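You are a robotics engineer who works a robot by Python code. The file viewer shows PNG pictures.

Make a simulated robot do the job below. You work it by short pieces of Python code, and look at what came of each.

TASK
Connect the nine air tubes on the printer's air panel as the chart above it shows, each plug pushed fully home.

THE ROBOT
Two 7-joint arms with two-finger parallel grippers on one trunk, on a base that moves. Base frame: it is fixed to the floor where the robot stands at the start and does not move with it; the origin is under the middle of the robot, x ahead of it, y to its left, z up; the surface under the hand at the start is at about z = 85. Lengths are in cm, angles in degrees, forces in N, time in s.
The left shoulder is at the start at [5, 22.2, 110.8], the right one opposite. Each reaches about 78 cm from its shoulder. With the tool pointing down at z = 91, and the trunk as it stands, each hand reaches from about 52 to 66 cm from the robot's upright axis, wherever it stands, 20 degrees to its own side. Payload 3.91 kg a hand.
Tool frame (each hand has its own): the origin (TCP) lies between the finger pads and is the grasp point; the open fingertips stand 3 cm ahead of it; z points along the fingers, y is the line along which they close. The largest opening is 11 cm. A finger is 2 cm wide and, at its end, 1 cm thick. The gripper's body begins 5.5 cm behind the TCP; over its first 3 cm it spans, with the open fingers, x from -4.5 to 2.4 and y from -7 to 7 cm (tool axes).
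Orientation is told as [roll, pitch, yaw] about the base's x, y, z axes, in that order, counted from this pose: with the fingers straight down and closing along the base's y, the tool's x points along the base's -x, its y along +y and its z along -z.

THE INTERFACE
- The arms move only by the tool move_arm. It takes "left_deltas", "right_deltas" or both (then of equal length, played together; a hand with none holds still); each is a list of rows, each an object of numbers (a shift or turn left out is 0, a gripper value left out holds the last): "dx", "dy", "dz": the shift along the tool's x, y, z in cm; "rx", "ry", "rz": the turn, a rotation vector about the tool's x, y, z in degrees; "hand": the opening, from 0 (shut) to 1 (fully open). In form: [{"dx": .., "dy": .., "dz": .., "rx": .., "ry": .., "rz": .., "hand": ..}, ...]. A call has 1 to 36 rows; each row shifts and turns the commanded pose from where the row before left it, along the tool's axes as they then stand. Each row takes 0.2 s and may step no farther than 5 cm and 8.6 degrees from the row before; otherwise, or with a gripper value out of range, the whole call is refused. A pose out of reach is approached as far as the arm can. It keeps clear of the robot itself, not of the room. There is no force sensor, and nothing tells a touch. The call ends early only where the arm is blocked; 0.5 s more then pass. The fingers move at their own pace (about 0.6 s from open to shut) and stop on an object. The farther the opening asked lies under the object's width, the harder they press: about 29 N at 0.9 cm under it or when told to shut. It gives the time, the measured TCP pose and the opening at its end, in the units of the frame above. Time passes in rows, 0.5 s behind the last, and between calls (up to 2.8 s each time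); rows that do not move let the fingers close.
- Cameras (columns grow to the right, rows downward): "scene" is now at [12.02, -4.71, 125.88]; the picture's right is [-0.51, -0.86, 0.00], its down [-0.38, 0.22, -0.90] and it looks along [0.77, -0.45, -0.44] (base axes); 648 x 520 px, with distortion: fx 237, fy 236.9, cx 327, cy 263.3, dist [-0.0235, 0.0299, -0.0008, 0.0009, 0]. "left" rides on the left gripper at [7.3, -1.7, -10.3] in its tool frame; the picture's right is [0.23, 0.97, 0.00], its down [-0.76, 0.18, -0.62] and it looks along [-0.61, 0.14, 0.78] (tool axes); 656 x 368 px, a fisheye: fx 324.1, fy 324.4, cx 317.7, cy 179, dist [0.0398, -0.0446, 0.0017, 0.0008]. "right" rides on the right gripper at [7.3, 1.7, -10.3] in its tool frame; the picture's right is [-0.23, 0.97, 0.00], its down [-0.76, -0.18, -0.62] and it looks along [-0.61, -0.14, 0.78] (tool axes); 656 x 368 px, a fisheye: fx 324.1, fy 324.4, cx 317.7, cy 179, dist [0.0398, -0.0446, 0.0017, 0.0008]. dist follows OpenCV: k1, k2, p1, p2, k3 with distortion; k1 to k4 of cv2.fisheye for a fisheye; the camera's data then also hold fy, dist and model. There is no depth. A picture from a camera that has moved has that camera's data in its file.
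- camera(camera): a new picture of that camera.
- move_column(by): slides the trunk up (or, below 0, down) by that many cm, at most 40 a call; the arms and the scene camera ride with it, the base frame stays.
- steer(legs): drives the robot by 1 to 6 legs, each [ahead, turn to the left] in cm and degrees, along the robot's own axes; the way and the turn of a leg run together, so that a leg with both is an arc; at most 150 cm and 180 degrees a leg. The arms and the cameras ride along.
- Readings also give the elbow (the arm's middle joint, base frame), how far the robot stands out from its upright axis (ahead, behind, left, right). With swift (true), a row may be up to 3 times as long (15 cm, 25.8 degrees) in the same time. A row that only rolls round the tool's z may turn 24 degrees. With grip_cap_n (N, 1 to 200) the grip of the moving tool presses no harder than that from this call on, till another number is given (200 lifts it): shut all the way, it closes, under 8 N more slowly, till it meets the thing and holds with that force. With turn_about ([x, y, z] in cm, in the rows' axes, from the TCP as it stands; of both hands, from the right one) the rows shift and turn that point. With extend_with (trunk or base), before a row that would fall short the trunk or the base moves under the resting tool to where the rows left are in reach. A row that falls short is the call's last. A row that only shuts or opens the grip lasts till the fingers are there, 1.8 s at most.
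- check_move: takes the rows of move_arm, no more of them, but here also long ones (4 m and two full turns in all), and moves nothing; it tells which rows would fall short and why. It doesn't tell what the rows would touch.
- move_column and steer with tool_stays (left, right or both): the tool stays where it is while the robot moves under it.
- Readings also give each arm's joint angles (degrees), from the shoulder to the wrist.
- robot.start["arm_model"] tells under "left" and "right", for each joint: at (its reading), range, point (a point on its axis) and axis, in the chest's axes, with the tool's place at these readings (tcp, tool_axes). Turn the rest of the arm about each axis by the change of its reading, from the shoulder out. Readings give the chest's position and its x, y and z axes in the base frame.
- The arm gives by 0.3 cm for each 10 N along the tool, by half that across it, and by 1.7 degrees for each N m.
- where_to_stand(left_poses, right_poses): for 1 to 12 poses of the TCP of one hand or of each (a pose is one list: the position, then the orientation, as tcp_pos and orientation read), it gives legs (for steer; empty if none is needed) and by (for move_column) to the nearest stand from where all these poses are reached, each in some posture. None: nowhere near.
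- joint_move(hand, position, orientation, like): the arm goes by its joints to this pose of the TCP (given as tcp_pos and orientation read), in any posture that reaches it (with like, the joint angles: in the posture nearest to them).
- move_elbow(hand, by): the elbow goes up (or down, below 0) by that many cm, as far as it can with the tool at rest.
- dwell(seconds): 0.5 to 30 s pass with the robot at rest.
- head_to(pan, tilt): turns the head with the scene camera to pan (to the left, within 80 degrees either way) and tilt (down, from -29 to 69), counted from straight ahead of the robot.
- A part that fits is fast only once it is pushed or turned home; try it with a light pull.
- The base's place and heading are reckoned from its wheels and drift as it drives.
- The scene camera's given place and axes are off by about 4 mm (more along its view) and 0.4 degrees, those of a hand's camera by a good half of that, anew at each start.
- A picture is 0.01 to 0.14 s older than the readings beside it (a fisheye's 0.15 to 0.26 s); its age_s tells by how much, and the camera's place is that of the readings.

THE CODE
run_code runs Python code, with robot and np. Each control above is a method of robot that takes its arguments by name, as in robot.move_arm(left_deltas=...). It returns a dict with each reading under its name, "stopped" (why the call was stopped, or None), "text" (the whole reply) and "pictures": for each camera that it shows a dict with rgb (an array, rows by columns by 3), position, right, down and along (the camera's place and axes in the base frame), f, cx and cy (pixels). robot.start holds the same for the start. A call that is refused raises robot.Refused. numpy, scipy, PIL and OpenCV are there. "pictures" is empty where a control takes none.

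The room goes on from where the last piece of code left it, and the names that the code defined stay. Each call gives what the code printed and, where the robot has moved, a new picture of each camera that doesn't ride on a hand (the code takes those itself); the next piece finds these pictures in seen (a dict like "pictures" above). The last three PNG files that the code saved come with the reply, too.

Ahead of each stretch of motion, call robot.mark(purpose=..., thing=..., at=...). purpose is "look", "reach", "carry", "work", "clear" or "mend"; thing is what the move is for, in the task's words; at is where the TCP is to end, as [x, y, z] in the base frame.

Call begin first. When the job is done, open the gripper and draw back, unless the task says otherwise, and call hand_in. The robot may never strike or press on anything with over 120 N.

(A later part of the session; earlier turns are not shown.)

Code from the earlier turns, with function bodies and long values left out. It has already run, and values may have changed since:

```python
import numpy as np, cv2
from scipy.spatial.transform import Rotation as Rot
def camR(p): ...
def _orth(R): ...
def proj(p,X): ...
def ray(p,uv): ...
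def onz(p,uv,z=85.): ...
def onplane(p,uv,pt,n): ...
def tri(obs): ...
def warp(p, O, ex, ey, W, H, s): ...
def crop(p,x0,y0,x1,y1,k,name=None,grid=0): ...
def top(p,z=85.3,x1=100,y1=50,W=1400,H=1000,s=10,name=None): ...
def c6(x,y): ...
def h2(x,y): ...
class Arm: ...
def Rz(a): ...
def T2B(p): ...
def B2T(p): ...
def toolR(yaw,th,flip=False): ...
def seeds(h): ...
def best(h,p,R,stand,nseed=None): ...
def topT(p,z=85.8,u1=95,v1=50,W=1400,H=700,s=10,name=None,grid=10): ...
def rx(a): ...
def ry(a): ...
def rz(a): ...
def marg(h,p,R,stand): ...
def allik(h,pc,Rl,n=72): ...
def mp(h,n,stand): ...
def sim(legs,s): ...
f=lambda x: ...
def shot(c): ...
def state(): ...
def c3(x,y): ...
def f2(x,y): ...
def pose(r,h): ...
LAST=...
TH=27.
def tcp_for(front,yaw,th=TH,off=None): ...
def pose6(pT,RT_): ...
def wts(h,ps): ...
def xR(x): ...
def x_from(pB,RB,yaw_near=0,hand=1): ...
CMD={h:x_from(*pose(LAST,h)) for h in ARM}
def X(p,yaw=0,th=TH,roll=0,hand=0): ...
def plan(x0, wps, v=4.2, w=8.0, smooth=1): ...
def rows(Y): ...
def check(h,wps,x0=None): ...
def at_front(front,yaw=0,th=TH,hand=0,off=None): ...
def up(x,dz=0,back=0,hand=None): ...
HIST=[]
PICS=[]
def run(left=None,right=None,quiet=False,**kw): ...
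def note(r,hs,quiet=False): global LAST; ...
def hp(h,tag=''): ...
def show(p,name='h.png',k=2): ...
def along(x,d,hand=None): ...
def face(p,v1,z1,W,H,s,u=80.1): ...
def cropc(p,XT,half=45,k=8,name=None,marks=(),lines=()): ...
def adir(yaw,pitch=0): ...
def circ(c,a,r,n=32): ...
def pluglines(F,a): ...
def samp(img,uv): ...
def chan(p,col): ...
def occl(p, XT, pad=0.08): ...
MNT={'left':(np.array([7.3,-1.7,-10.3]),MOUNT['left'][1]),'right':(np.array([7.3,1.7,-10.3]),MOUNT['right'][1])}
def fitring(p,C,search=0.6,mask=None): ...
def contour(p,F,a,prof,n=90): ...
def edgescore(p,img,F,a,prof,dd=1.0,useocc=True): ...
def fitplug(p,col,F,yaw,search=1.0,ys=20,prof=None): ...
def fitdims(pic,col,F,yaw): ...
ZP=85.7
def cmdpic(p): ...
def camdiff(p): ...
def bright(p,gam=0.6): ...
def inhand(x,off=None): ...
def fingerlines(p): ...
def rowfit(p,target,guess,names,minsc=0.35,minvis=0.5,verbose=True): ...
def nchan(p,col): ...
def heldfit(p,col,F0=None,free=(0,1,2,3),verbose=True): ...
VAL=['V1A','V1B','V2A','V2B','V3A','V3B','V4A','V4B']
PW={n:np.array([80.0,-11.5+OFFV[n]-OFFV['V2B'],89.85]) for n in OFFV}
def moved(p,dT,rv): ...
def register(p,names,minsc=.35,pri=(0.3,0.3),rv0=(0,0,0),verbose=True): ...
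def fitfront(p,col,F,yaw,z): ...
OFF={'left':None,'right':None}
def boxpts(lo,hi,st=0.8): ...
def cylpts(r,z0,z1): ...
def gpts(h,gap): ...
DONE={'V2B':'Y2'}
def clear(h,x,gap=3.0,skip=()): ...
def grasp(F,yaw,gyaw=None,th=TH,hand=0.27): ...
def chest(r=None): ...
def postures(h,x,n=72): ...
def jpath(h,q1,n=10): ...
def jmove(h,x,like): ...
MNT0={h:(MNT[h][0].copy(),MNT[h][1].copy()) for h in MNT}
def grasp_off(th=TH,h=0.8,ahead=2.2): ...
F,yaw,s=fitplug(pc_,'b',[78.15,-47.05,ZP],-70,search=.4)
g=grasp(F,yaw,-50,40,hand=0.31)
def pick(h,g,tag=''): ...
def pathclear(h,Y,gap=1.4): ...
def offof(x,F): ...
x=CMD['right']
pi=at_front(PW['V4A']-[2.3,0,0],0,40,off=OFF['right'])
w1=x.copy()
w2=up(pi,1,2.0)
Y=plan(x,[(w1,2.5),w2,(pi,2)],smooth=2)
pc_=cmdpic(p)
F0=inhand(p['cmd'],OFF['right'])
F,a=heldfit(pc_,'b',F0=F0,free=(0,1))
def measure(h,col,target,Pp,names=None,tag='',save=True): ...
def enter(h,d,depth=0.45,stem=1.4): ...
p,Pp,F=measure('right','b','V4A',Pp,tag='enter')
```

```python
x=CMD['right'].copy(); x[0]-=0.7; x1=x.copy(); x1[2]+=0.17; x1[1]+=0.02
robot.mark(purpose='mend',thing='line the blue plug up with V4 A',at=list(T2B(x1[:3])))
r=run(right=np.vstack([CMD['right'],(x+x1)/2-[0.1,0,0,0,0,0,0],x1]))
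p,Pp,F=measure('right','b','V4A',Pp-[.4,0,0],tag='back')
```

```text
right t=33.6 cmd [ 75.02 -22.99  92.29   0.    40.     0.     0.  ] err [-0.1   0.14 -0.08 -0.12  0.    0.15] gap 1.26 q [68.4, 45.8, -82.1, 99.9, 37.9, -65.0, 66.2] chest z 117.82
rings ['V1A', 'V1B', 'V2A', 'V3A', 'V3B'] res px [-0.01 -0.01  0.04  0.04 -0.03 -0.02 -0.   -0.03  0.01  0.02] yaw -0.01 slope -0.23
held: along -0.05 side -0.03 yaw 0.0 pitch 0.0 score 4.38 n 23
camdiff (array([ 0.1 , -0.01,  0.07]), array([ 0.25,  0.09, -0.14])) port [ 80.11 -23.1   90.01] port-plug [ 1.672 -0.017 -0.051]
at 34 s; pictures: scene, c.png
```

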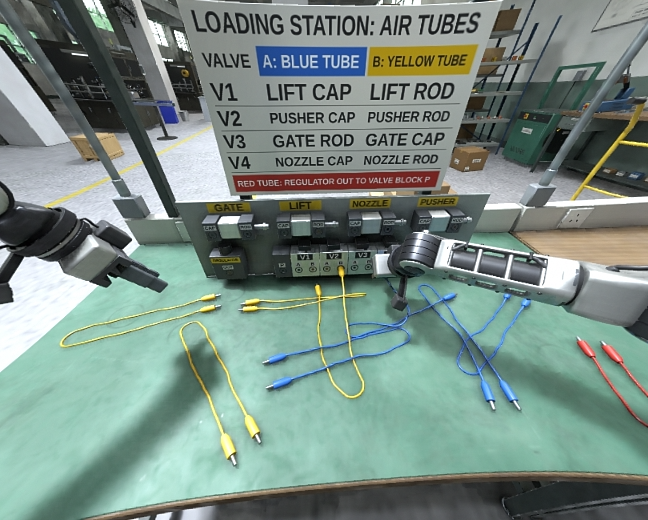

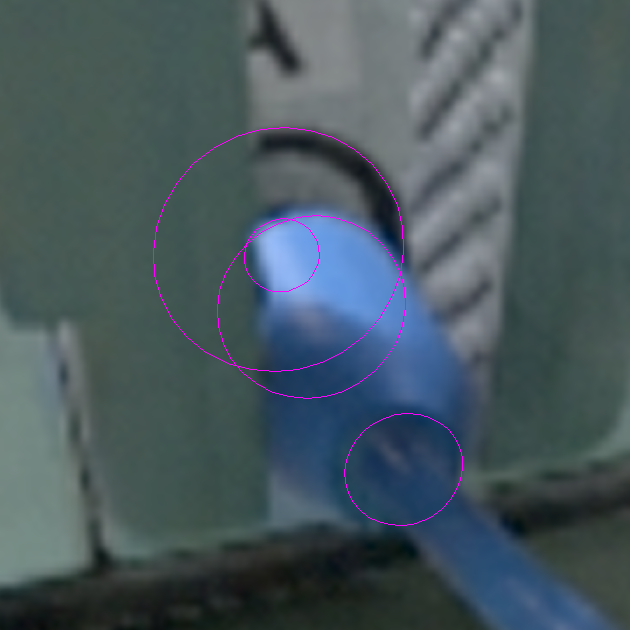

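```python
p,Pp,F=measure('right','b','V4A',Pp,tag='back2'); print(p['age_s'],PICS[-2]['age_s'])
```

```text
rings ['V1A', 'V1B', 'V2A', 'V3A', 'V3B'] res px [-0.02 -0.02  0.03  0.06 -0.01 -0.03 -0.02 -0.02  0.01  0.02] yaw -0.01 slope -0.23
held: along -0.05 side -0.03 yaw 0.0 pitch 0.0 score 4.61 n 23
camdiff (array([ 0.1 , -0.01,  0.07]), array([ 0.25,  0.09, -0.14])) port [ 80.11 -23.1   90.01] port-plug [ 1.669 -0.019 -0.048]
0.211 0.211
at 34 s; pictures: c.png
```

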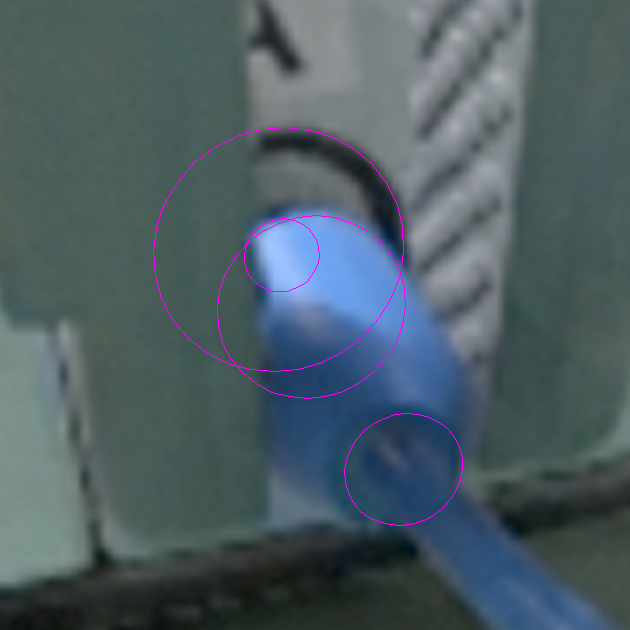

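```python
robot.mark(purpose='work',thing='push blue plug into V4 A',at=list(T2B(CMD['right'][:3]+[1.7,0,0])))
r=enter('right',[1.67,-0.02,-0.02],depth=0.45)
p,Pp,F=measure('right','b','V4A',Pp,tag='enter2')
```

```text
right t=34.4 cmd [ 75.74 -23.01  92.27   0.    40.     0.     0.  ] err [-0.09  0.11  0.1  -0.09 -0.3   0.31] gap 1.25 q [68.6, 45.0, -81.9, 98.2, 38.6, -64.4, 65.2] chest z 117.82
rings ['V1A', 'V1B', 'V2A', 'V3A', 'V3B'] res px [-0.06 -0.02  0.05 -0.    0.04  0.03 -0.04  0.01  0.01 -0.03] yaw 0.02 slope -0.23
held: along -0.05 side -0.05 yaw 0.0 pitch 0.0 score 3.89 n 22
camdiff (array([-0.08, -0.02,  0.25]), array([ 0.32,  0.29, -0.05])) port [ 80.48 -23.12  89.98] port-plug [ 1.311  0.    -0.063]
at 34 s; pictures: scene, c.png
```

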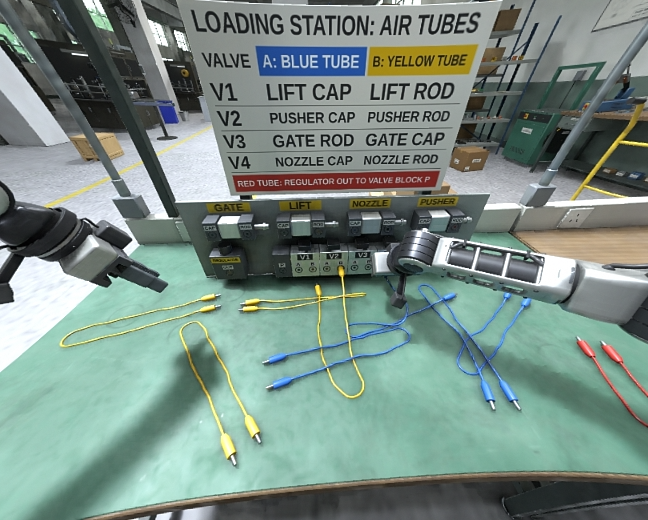

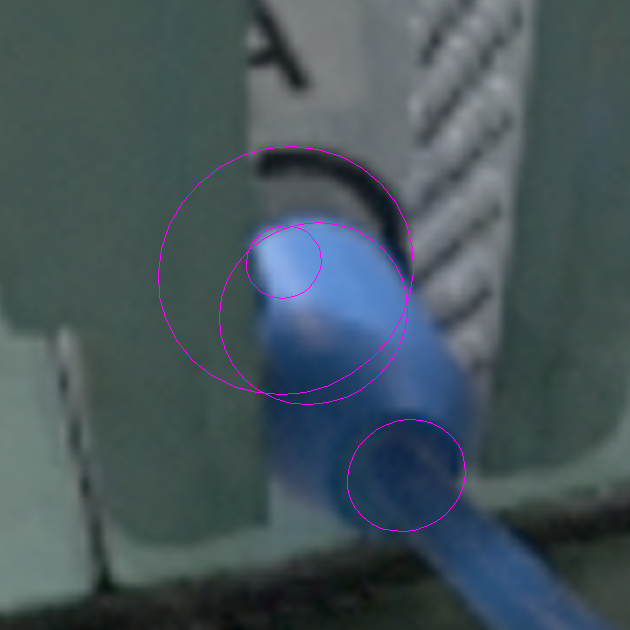

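```python
r=robot.dwell(seconds=0.5); note(r,['right'])
p,Pp,F=measure('right','b','V4A',Pp,tag='enter2b')
pc_=cmdpic(p); heldfit(pc_,'b',F0=F)
cropc(bright(pc_,0.8),F,name='c2.png',half=35,k=13)
```

```text
right t=34.9 cmd [ 75.74 -23.01  92.27   0.    40.     0.     0.  ] err [-0.08  0.1   0.1   0.11 -0.3   0.31] gap 1.25 q [68.6, 45.0, -81.9, 98.2, 38.6, -64.4, 65.1] chest z 117.82
rings ['V1A', 'V1B', 'V2A', 'V3A', 'V3B'] res px [ 0.   -0.02  0.01  0.06 -0.03 -0.08  0.01  0.13 -0.   -0.08] yaw 0.05 slope -0.25
held: along -0.04 side -0.03 yaw 0.0 pitch 0.0 score 4.37 n 22
camdiff (array([-0.07, -0.02,  0.26]), array([ 0.29,  0.31, -0.02])) port [ 80.3  -23.11  89.96] port-plug [ 1.126 -0.006 -0.08 ]
held: along -0.09 side -0.03 yaw 3.8 pitch 2.7 score 4.36 n 23
at 35 s; pictures: scene, c.png, c2.png
```

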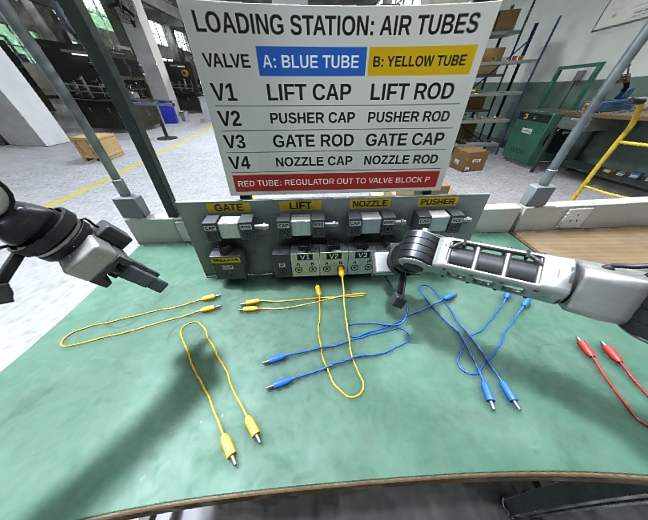

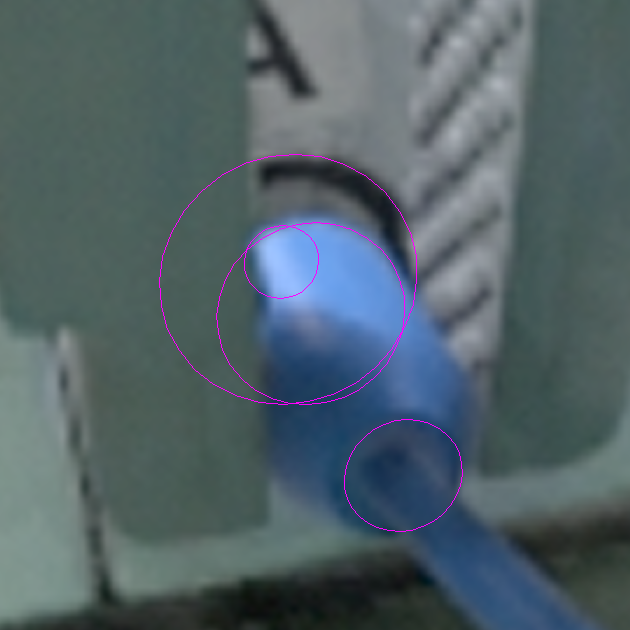

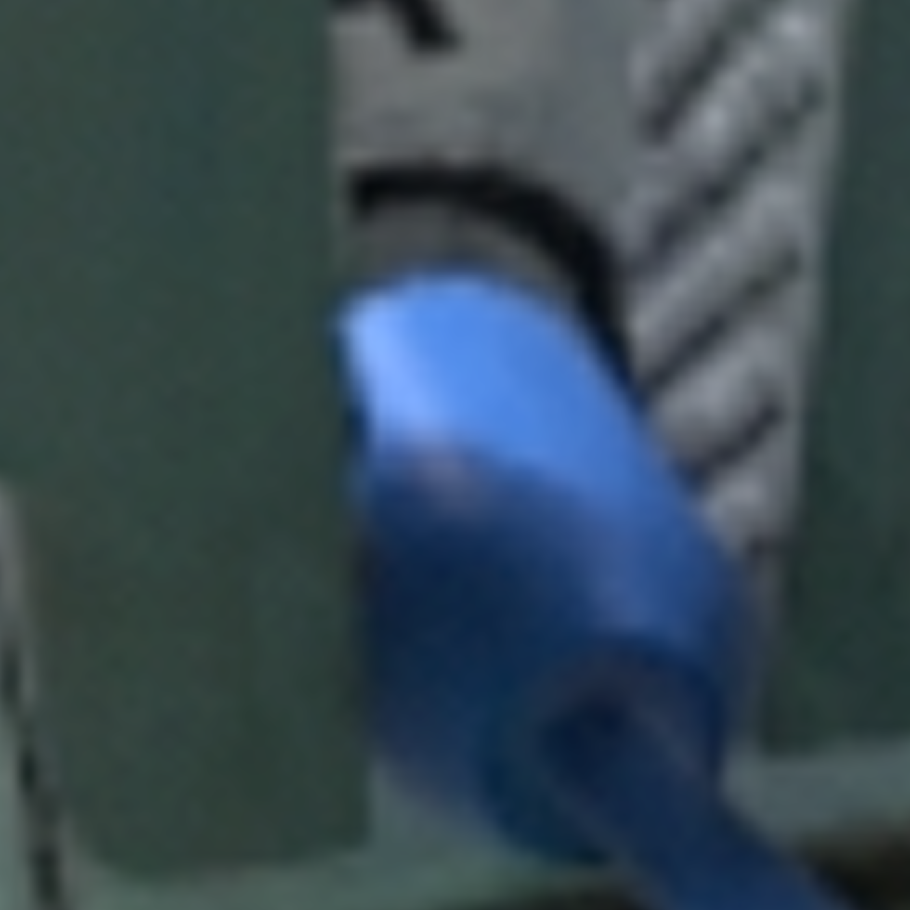

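```python
def hold(Y,n=2): return np.vstack([Y]+[Y[-1:]]*n)
x=CMD['right'].copy(); x[0]+=0.5; x[2]-=0.03
r=run(right=hold(plan(CMD['right'],[(x,0.3)],smooth=0),2))
p,Pp,F=measure('right','b','V4A',Pp,tag='enter3')
```

```text
right t=35.7 cmd [ 76.24 -23.01  92.24   0.    40.     0.     0.  ] err [-0.12  0.11 -0.04  0.04 -0.2   0.23] gap 1.25 q [68.7, 44.5, -81.8, 96.9, 38.9, -64.0, 64.4] chest z 117.83
rings ['V1A', 'V1B', 'V2A', 'V3A', 'V3B', 'V4B'] res px [-0.17 -0.14  0.07  0.06  0.15  0.06 -0.06  0.02 -0.03 -0.01  0.04 -0.06] yaw -0.22 slope -0.29
held: along -0.02 side -0.01 yaw 0.0 pitch 0.0 score 4.69 n 22
camdiff (array([-0.18, -0.09,  0.13]), array([ 0.31,  0.09, -0.05])) port [ 80.32 -23.09  89.95] port-plug [ 0.625 -0.005 -0.057]
at 36 s; pictures: scene, c.png
```

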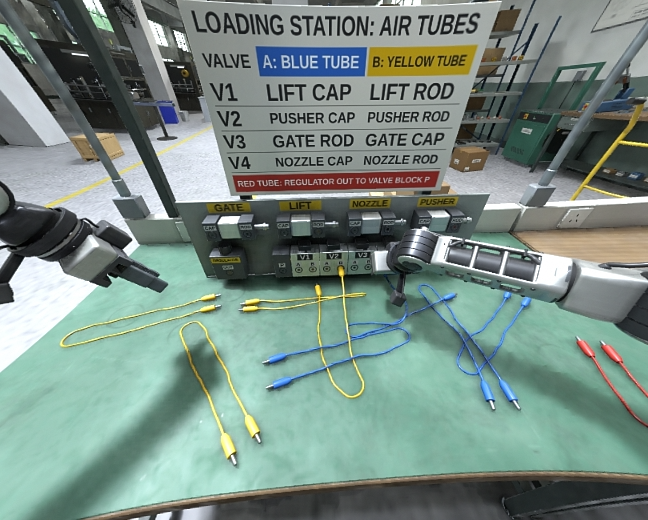

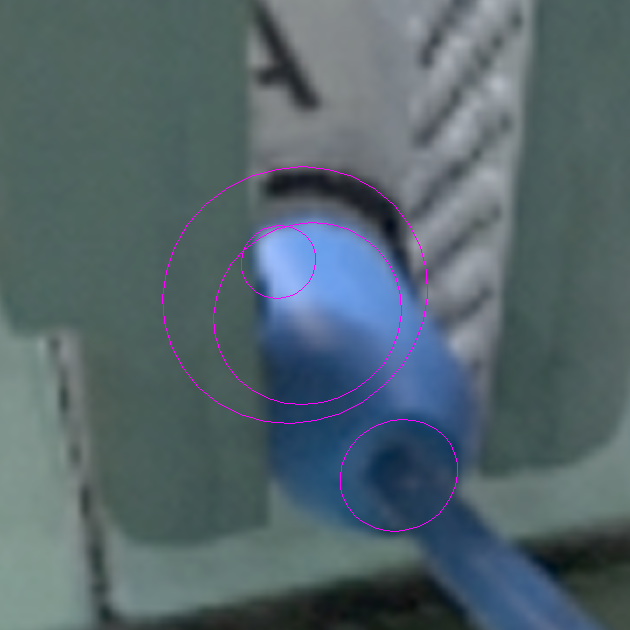

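```python
x=CMD['right'].copy(); x[0]+=0.625+0.3
r=run(right=hold(plan(CMD['right'],[(x,0.45)],smooth=0),2))
p,Pp,F=measure('right','b','V4A',Pp,tag='home')
x=CMD['right'].copy(); x[0]-=0.75
r=run(right=hold(plan(CMD['right'],[(x,0.8)],smooth=0),2))
p,Pp,F=measure('right','b','V4A',Pp-[.7,0,0],tag='pull')
Sx=shot('scene'); topT(Sx,name='t.png',u1=82,v1=30,W=1500,H=675,s=15,grid=5)
```

```text
right t=36.8 cmd [ 77.16 -23.01  92.24   0.    40.     0.     0.  ] err [-0.36  0.15 -0.03 -0.12 -0.3   0.15] gap 1.22 q [68.9, 43.5, -81.6, 94.9, 39.5, -63.6, 63.3] chest z 117.86
rings ['V1A', 'V1B', 'V2A', 'V3A', 'V3B', 'V4B'] res px [-0.02 -0.05 -0.09 -0.11  0.27  0.2  -0.    0.1  -0.04 -0.05  0.01 -0.06] yaw -0.05 slope -0.09
held: along -0.02 side -0.01 yaw 0.0 pitch 0.0 score 4.15 n 21
camdiff (array([-0.49, -0.06,  0.22]), array([ 0.16,  0.44, -0.08])) port [ 80.62 -23.07  89.96] port-plug [ 0.001  0.012 -0.047]
right t=37.5 cmd [ 76.41 -23.01  92.24   0.    40.     0.     0.  ] err [ 0.37  0.16 -0.07 -0.09  0.2   0.08] gap 1.22 q [68.5, 44.0, -81.5, 95.8, 38.5, -63.5, 64.0] chest z 117.92
rings ['V1A', 'V1B', 'V2A', 'V3A', 'V3B', 'V4B'] res px [-0.07 -0.09  0.01  0.03  0.13  0.11 -0.04  0.03 -0.03 -0.12  0.04  0.04] yaw -0.14 slope -0.13
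held: along 0.02 side -0.01 yaw 0.0 pitch 0.0 score 4.09 n 21
camdiff (array([ 0.36, -0.08,  0.12]), array([ 0.19, -0.22,  0.05])) port [ 79.83 -23.08  89.97] port-plug [-0.081 -0.002 -0.036]
at 38 s; pictures: scene, c.png, t.png
```

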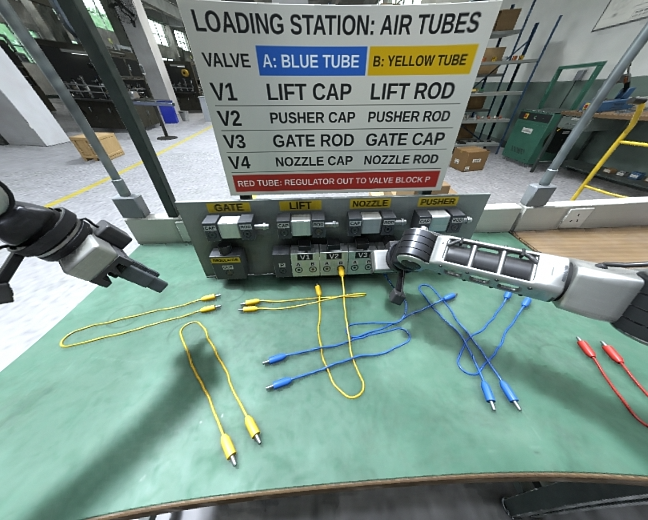

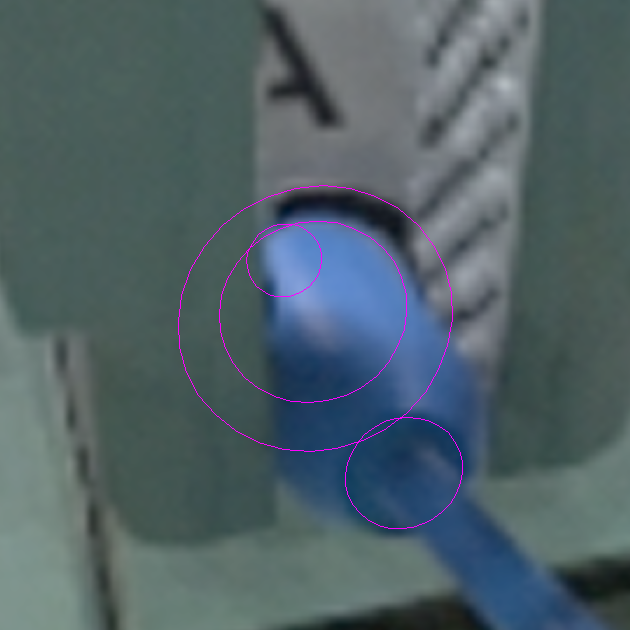

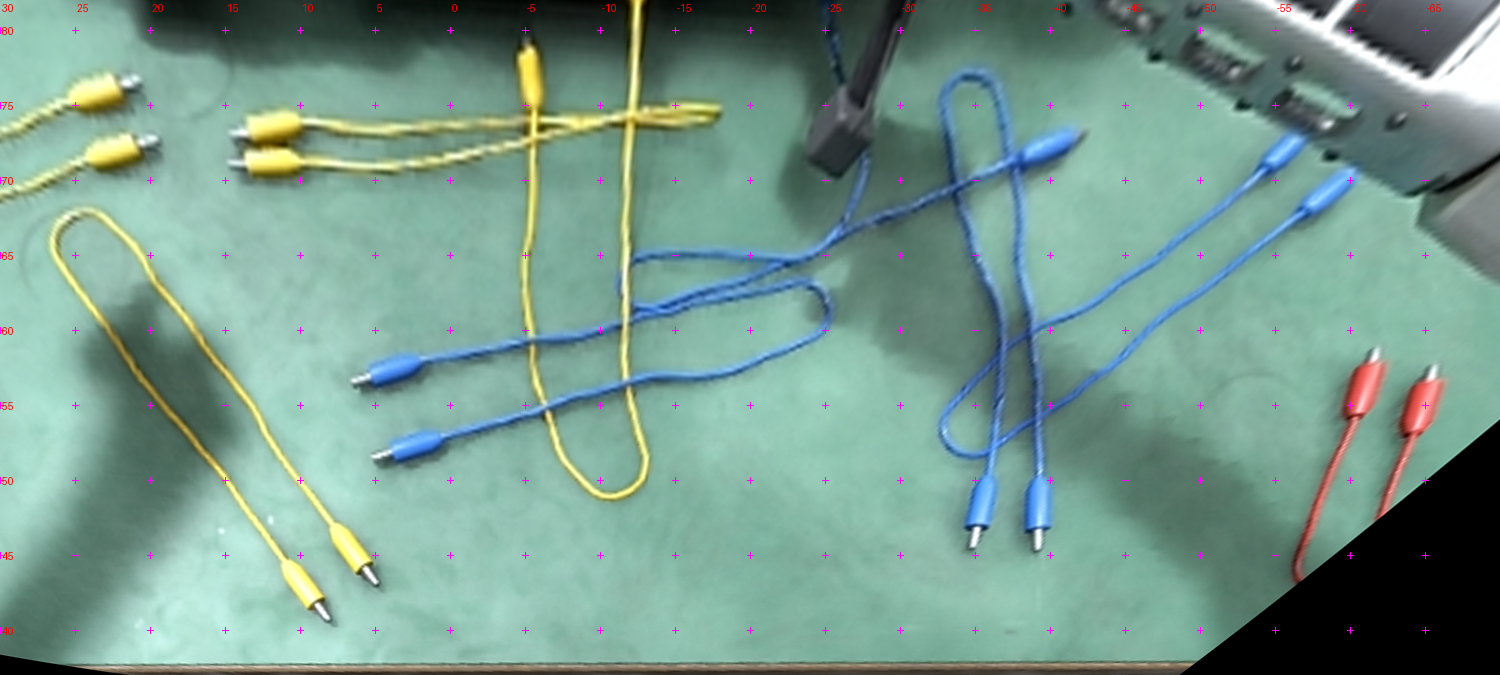

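```python
DONE['V4A']='B4'
def axis(): return B2T(np.r_[LAST['chest position'][:2],0])
def turned(x,D):
    c=axis(); y=x.copy(); y[:3]=c+Rz(-D)@(x[:3]-c); y[3]-=D; return y
def short(t): return t.replace('; with extend_with the robot looks for a place from which the rows are in reach','').replace('(1 is at the shoulder)','')[:190]
x0=along(CMD['right'],-8)
T={'Y4a':at_front([71,13.3,ZP],90),'Y1a':at_front([43.9,5.8,ZP],215),'Y1b':at_front([41.9,9,ZP],215),'P':at_front(PW['P']+[.6,0,0]),'V1A':at_front(PW['V1A']+[.6,0,0]),'LC':at_front([80.7,2.4,101.7]),'B1':at_front([51.6,3.9,ZP],106)}
for D in (0,5,10,15):
    for n,g in T.items():
        w=[turned(up(g,8),D),turned(g,D)]
        if n in('P','V1A','LC'): w[0]=turned(up(g,2,6),D)
        print(D,n,short(check('right',[x0]+w)))
```

```text
0 Y4a 16 rows: every row is in reach
0 Y1a 31 rows: every row is in reach
0 Y1b 31 rows: every row is in reach
0 P 10 rows: every row is in reach
0 V1A 9 rows: every row is in reach
0 LC 10 rows: every row is in reach
0 B1 18 rows: every row is in reach
5 Y4a 15 rows: every row is in reach
5 Y1a 31 rows: every row is in reach
5 Y1b 31 rows: every row is in reach
5 P 9 rows: every row is in reach
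5 V1A 8 rows: every row is in reach
5 LC 9 rows: every row is in reach
5 B1 17 rows: every row is in reach
10 Y4a 14 rows: every row is in reach
10 Y1a 30 rows: every row is in reach
10 Y1b 30 rows: every row is in reach
10 P 8 rows: every row is in reach
10 V1A 7 rows: every row is in reach
10 LC 8 rows: every row is in reach
10 B1 16 rows: every row is in reach
15 Y4a 14 rows: every row is in reach
15 Y1a 29 rows: every row is in reach
15 Y1b 29 rows: every row is in reach
15 P 7 rows: every row is in reach
15 V1A 6 rows: every row is in reach
15 LC 7 rows: every row is in reach
15 B1 16 rows: every row is in reach
at 38 s; pictures: scene
```

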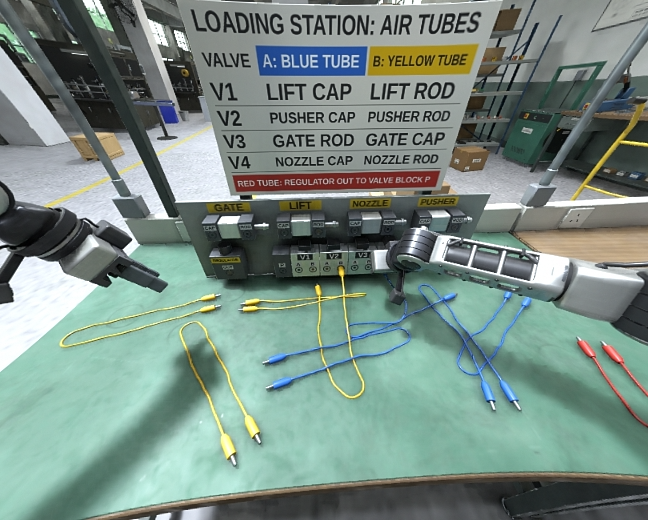

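```python
def release_path(h,wps,smooth=2,op=0.22,rel=0.25,out=4):
    x=CMD[h].copy(); x[0]+=rel; x[6]=op
    w=[(along(x,-out),2.5)]+wps
    return np.vstack([CMD[h],x,plan(x,w,smooth=smooth)]),w
def look_plug(h,col,F,yaw,tag,search=1.0,ys=20,half=70):
    p=hp(h,tag+' pre'); pc_=cmdpic(p); F,yaw,s=fitplug(pc_,col,[F[0],F[1],ZP],yaw,search,ys)
    print('plug',F.round(2),round(yaw,1),round(s,2),'camdiff',camdiff(p)); show(p)
    cropc(pc_,F-adir(yaw),name='c.png',half=half,k=5,lines=pluglines(F,adir(yaw))+fingerlines(p)); return F,yaw
Fa,ya,s=fitplug(Sx,'y',[71.2,13.5,85.85],90,search=.4,ys=10); Fb,yb,s=fitplug(Sx,'y',[73.3,13.5,85.85],95,search=.4,ys=10); print(Fa,ya,Fb,yb)
g=at_front([70.9,13.3,ZP],90,hand=0.19); pre=along(g,-4.5)
w1=X([67,-18,99],15,34,0,.2); w2=X([68,3,98],75,TH,0,.19)
Y,w=release_path('right',[w1,w2,(pre,3)]); print(len(Y),pathclear('right',Y[3:],2.4),short(check('right',w+[g])))
robot.mark(purpose='clear',thing='blue plug in V4 A',at=list(T2B(Y[3][:3])))
r=run(right=Y[:3],quiet=True) if False else None
robot.mark(purpose='reach',thing='first plug of a yellow tube (V4 B)',at=list(T2B(g[:3])))
r=run(right=hold(Y,1))
F,yaw=look_plug('right','y',[70.9,13.3],90,'Y4a',search=.4,ys=10)
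```

```text
[70.71129835 13.23286149 85.85      ] 95.47651373598038 [73.34288123 13.1492963  85.85      ] 98.31941370022759
20 (0.41, 'V4A', 0) 16 rows: every row is in reach
right t=41.8 cmd [70.9   8.59 92.04 90.   27.    0.    0.19] err [-0.05 -0.07 -0.07  0.29 -0.2   0.27] gap 2.1 q [74.5, -3.1, -79.3, 48.9, 88.2, -67.4, -40.6] chest z 118.09
plug [70.92 13.66 85.7 ] 91.6 7.36 camdiff (array([0.23, 0.04, 0.07]), array([-0.18,  0.38,  0.11]))
at 42 s; pictures: scene, h.png, c.png
```

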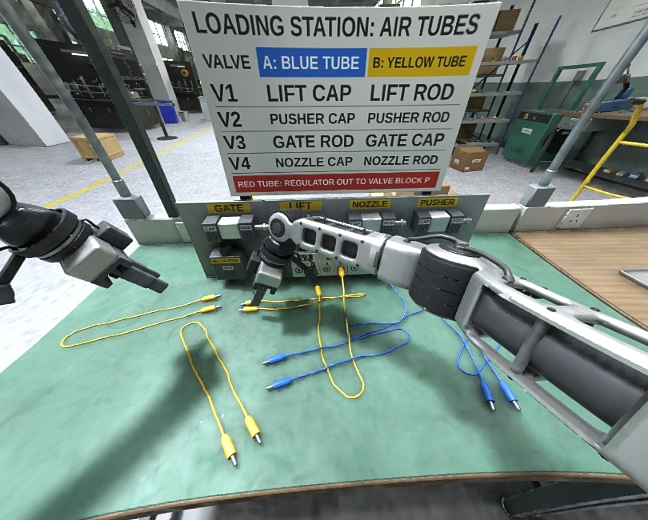

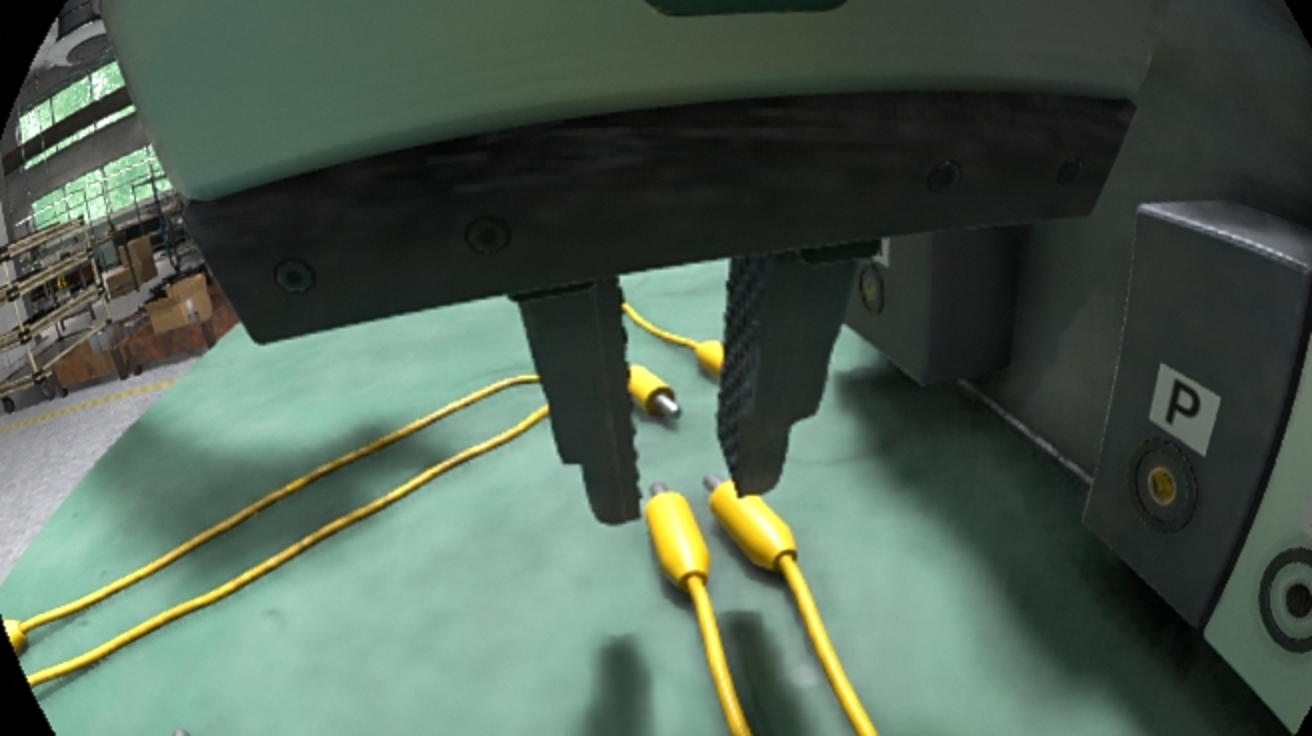

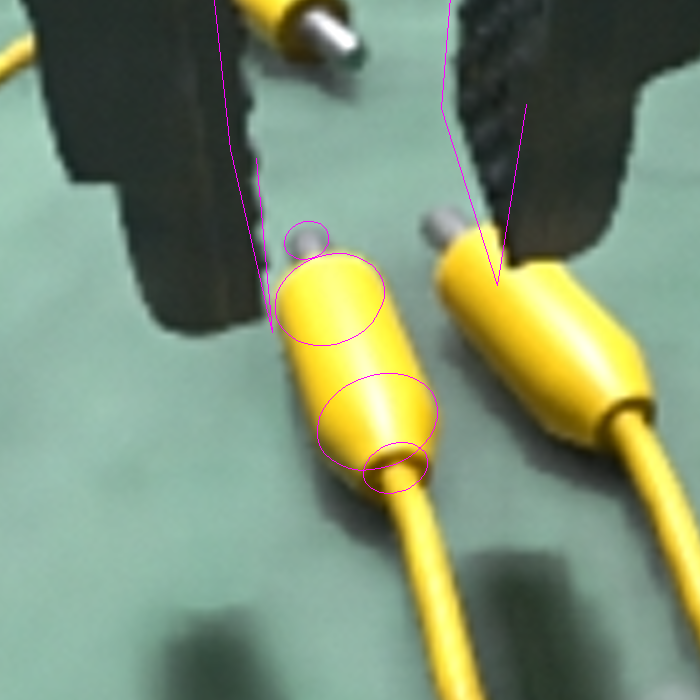

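```python
MNT['right']=(MNT['right'][0]+[0,0.07,0],MNT['right'][1])
HCMD=0.76; HIN=0.66
def grasp(F,yaw,gyaw=None,th=TH,hand=0.27,side=0):
    gyaw=yaw if gyaw is None else gyaw
    G=np.array([F[0],F[1],ZP])-1.7*adir(yaw)+side*adir(gyaw+90); return at_front(G+1.7*adir(gyaw),gyaw,th,hand,off=grasp_off(th,HCMD))
def pick(h,g,col,tag=''):
    Y=plan(CMD[h],[(along(g,-1),3),(g,1.5)],smooth=1); cl=g.copy(); cl[6]=0
    r=run(**{h:np.vstack([Y,g,cl])}); p=hp(h,tag+' grasp'); print('camdiff',camdiff(p))
    pc_=cmdpic(p); F,a=heldfit(pc_,col,F0=inhand(p['cmd'],grasp_off(g[4],HIN)),free=(0,1)); OFF[h]=offof(p['cmd'],F)
    cropc(bright(pc_),F-a,name='g.png',half=45,k=7,lines=pluglines(F,a))
    ok=1.15<r[h+'_finger_gap']<1.42 and np.abs(OFF[h]-grasp_off(g[4],HIN)).max()<0.6
    print('OFF',OFF[h].round(2),'ok',ok); return ok
def preins(h,n,gap=2.1): return at_front(PW[n]-[gap,0,0],0,CMD[h][4],off=OFF[h])
def carry(h,n,mids,what,yaw=0):
    pi=preins(h,n); pi[3]=yaw; w=mids+[(up(pi,0.8,1.2),3),(pi,1.5)]
    Y=plan(CMD[h],w,smooth=2); c=check(h,w+[up(pi,0,-2.7)]); pcl=pathclear(h,Y); print(len(Y),pcl,short(c))
    if 'every row' not in c or pcl[0]<0.3: return False
    robot.mark(purpose='carry',thing=what,at=list(T2B(up(pi,0,-2.1)[:3])))
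    r=run(**{h:hold(Y,2)}); return r['stopped'] is None
g=grasp(F+[-0.07,0,0],yaw,hand=0.19,side=0.08)
if pick('right',g,'y','Y4a'):
    x=CMD['right']
    if carry('right','V4B',[(up(x,5,1),3),X([67,2,98],70),X([68,-22,98],8)],'yellow plug to V4 B'):
        p,Pp,F=measure('right','y','V4B',PW['V4B'],tag='pre'); show(p)
```

```text
right t=43.2 cmd [70.85 10.99 88.07 91.62 27.    0.    0.  ] err [ 0.06 -0.06  1.24 -0.04  0.6  -0.71] gap 0.0 q [72.2, -10.1, -78.7, 37.6, 87.7, -64.6, -47.8] chest z 118.07
camdiff (array([ 0.37, -0.12,  1.26]), array([ 0.62, -0.6 ,  0.08]))
held: along -1.27 side 0.22 yaw 0.0 pitch 0.0 score 3.91 n 25
OFF [-0.13  0.22  2.84] ok False
at 43 s; pictures: scene, g.png
```

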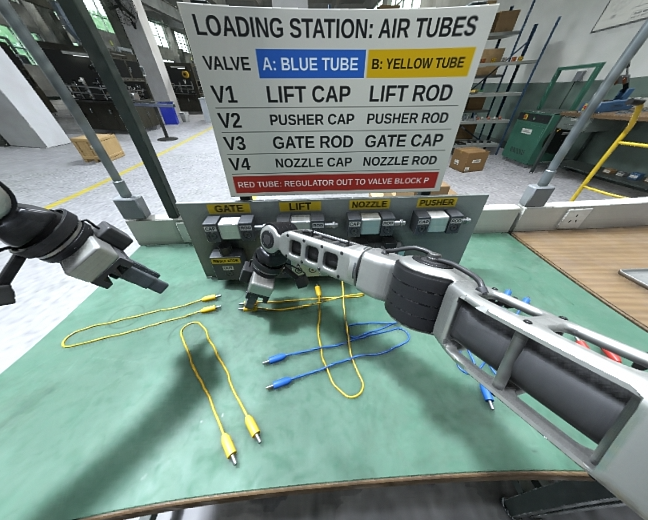

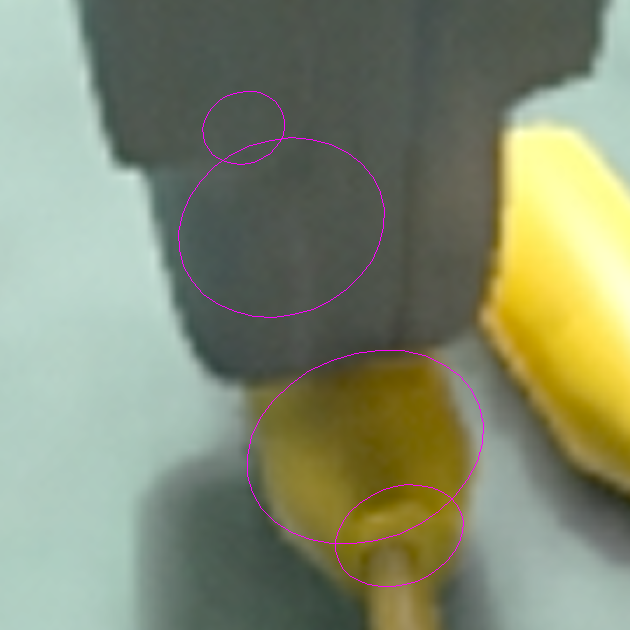

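```python
x=CMD['right'].copy(); x1=along(x,-1.9); x2=x1.copy(); x2[6]=0.22
robot.mark(purpose='mend',thing='regrip the yellow plug (V4 B)',at=list(T2B(x[:3])))
r=run(right=hold(np.vstack([x,along(x,-1.0),x1,x2]),2))
p=hp('right','Y4a again'); pc_=cmdpic(p); print(camdiff(p))
Fa,ya=fitfront(pc_,'y',[70.8,13.6,ZP],91,ZP); Fb,yb=fitfront(pc_,'y',[73.2,13.6,ZP],95,ZP); print(Fa,ya,Fb,yb)
p0=cmdpic([q for q in PICS if q['tag']=='Y4a pre'][-1]); print(fitfront(p0,'y',[70.9,13.6,ZP],91,ZP),fitfront(p0,'y',[73.2,13.6,ZP],95,ZP))
cropc(bright(pc_,.8),Fa+[1,-1,0],name='c.png',half=70,k=7,lines=pluglines(Fa,adir(ya))+pluglines(Fb,adir(yb))+fingerlines(p))
```

```text
right t=44.5 cmd [70.87 10.13 89.76 91.62 27.    0.    0.22] err [-0.02 -0.13  0.03  0.28  0.2   0.09] gap 2.41 q [72.4, -7.7, -78.5, 41.3, 87.5, -66.0, -46.1] chest z 117.98
(array([ 0.24, -0.16,  0.03]), array([ 0.21,  0.08, -0.05]))
[70.91902611 13.7067964  85.7       ] 93.17217723989552 [72.98704031 13.8894095  85.7       ] 91.93404260793078
(array([70.84463896, 13.69731969, 85.7       ]), np.float64(91.90280095094582)) (array([72.87857371, 13.53043352, 85.7       ]), np.float64(101.99216963332228))
at 45 s; pictures: scene, c.png
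```

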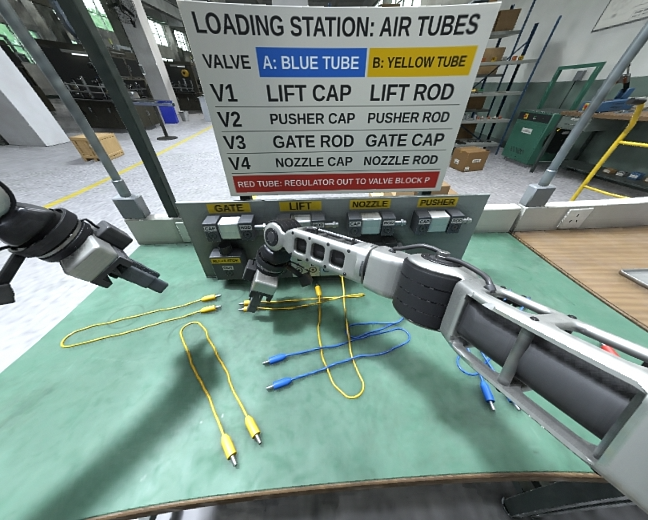

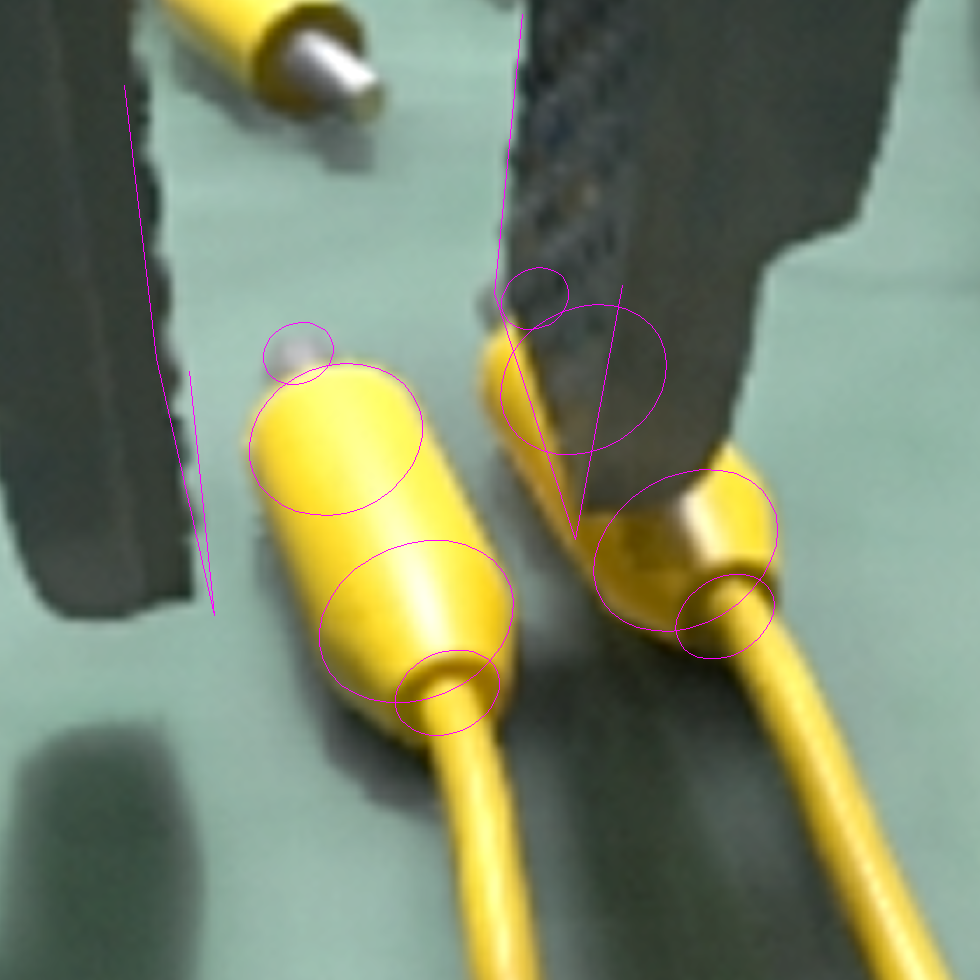

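```python
topT(pc_,z=85.6,u1=75,v1=16,W=600,H=400,s=50,grid=1,name='t.png')
ch=chan(pc_,'y')
for vv in (9.5,9,8.5,8):
    us=np.arange(70,74.5,.02); val=samp(ch,proj(pc_,T2B(np.stack([us,0*us+vv,0*us+85.55],1)))); m=val>90
    e=us[np.nonzero(np.diff(m.astype(int)))[0]]; print(vv,e.round(2))
```

```text
9.5 [70.86 71.28 73.06 73.46]
9 [70.82 71.2  73.04 73.42]
8.5 [70.74 71.14 72.98 73.38]
8 [70.7  71.08 72.98 73.36]
at 45 s; pictures: t.png
```

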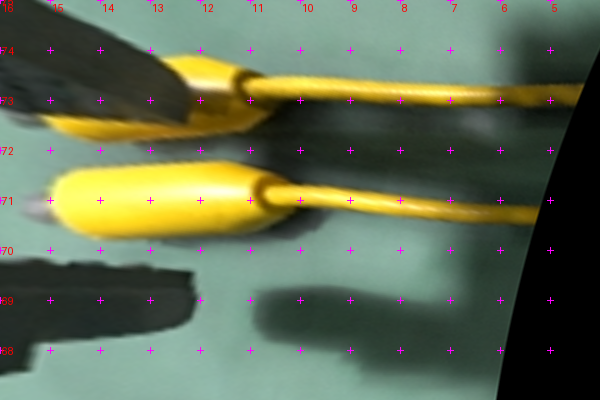

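```python
gp=grasp([70.9,10.6],90,hand=0.125); gp[2]+=0.12
a1=along(gp,-1.7)
Y=plan(CMD['right'],[(a1,1.5),(gp,1.0)],smooth=1); cl=gp.copy(); cl[6]=0.015
r=run(right=np.vstack([Y,gp,cl]))
e=HIST[-1][2][2]-gp[2]
if e<0.3 and 0.15<r['right_finger_gap']<0.6:
    t1=cl.copy(); t1[:3]+=[-0.8,-1.2,0.3]; t2=cl.copy(); t2[:3]+=[-2.2,-3.2,0.15]; op=t2.copy(); op[6]=0.27
    r=run(right=hold(np.vstack([plan(cl,[(t1,1.5),(t2,1.5)],smooth=1),op]),2))
p=hp('right','Y4a towed'); show(p)
```

```text
right t=46.3 cmd [70.9   7.93 88.19 90.   27.    0.    0.02] err [0.12 0.04 0.12 0.1  0.2  0.09] gap 0.27 q [71.6, -2.8, -81.4, 46.7, 88.7, -63.5, -43.8] chest z 117.83
right t=48.0 cmd [68.7   4.73 88.34 90.   27.    0.    0.27] err [0.06 0.01 0.16 0.05 0.2  0.  ] gap 2.94 q [70.4, 7.3, -82.3, 63.6, 86.0, -63.1, -36.3] chest z 117.83
at 48 s; pictures: scene, h.png
```

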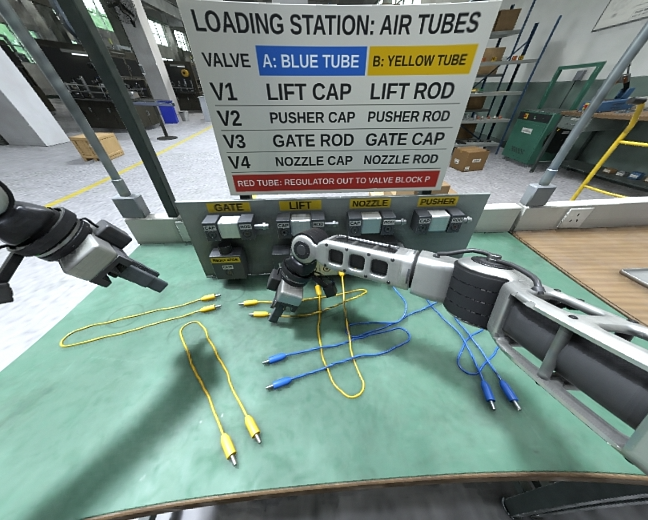

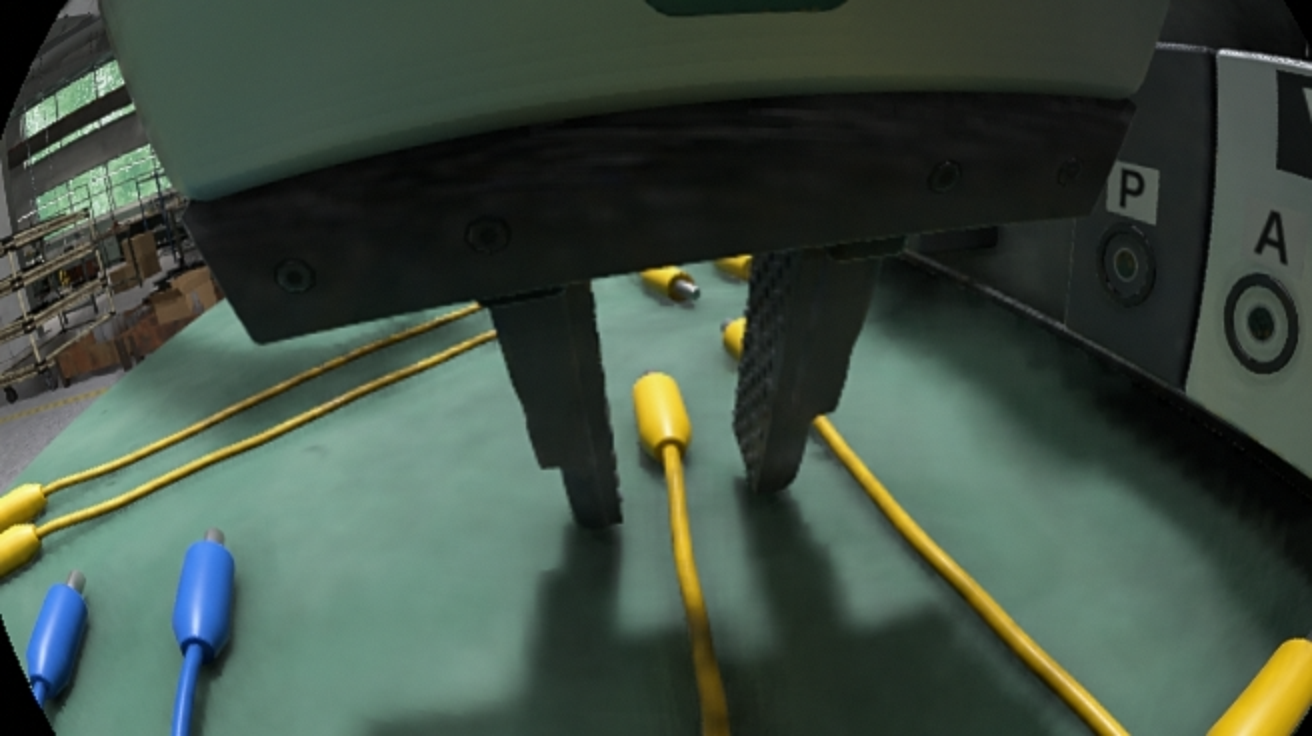

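```python
pc_=cmdpic(p); F,yaw,s=fitplug(pc_,'y',[68.8,10.5,ZP],90,search=.8,ys=10); print(F,yaw,s)
def pick(h,g,col,tag='',via=None):
    Y=plan(CMD[h],[(along(g,-1) if via is None else via,3),(g,1.5)],smooth=1); cl=g.copy(); cl[6]=0
    r=run(**{h:np.vstack([Y,g,cl])}); p=hp(h,tag+' grasp'); print('camdiff',camdiff(p))
    pc_=cmdpic(p); F,a=heldfit(pc_,col,F0=inhand(p['cmd'],grasp_off(g[4],HIN)),free=(0,1)); OFF[h]=offof(p['cmd'],F)
    cropc(bright(pc_),F-a,name='g.png',half=45,k=7,lines=pluglines(F,a))
    ok=1.15<r[h+'_finger_gap']<1.42 and np.abs(OFF[h]-grasp_off(g[4],HIN)).max()<0.6
    print('OFF',OFF[h].round(2),'ok',ok); return ok
g=grasp(F,yaw)
robot.mark(purpose='reach',thing='first plug of a yellow tube (V4 B)',at=list(T2B(g[:3])))
if abs(yaw-90)<12 and pick('right',g,'y','Y4a',via=up(g,0.35,0.6)):
    x=CMD['right']
    if carry('right','V4B',[(up(x,5,1),3),X([66,0,98],70),X([68,-22,98],8)],'yellow plug to V4 B'):
        p,Pp,F=measure('right','y','V4B',PW['V4B'],tag='pre'); show(p)
```

```text
[68.88200785 10.5627005  85.7       ] 86.04896746312231 6.405066474327914
right t=49.4 cmd [68.7   7.9  88.07 86.05 27.    0.    0.  ] err [ 0.17 -0.02  0.11  0.1   0.1   0.  ] gap 1.25 q [70.4, 1.6, -82.7, 58.5, 83.5, -61.6, -31.3] chest z 117.84
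camdiff (array([ 0.38, -0.05,  0.08]), array([0.17, 0.1 , 0.03]))
held: along 0.38 side -0.05 yaw 0.0 pitch 0.0 score 5.15 n 34
OFF [-1.6  -0.05  3.59] ok True
19 (1.15, 'V4A', 17) 17 rows: every row is in reach
right t=53.6 cmd [ 74.94 -26.65  92.47   0.    27.     0.     0.  ] err [ 0.16 -0.14  0.14  0.2   0.   -0.09] gap 1.25 q [74.7, 47.6, -83.5, 92.2, 58.6, -67.8, 51.6] chest z 117.55
rings ['V1B', 'V2A', 'V3A', 'V3B'] res px [-0.01 -0.03  0.05  0.02 -0.07  0.02  0.04 -0.02] yaw -0.30 slope 0.06
held: along -0.20 side 0.02 yaw 0.0 pitch 0.0 score 5.01 n 21
camdiff (array([ 0.25, -0.34,  0.23]), array([-0.09,  0.05,  0.2 ])) port [ 80.01 -26.65  89.88] port-plug [ 2.207  0.031 -0.124]
at 54 s; pictures: scene, g.png, c.png, h.png
```

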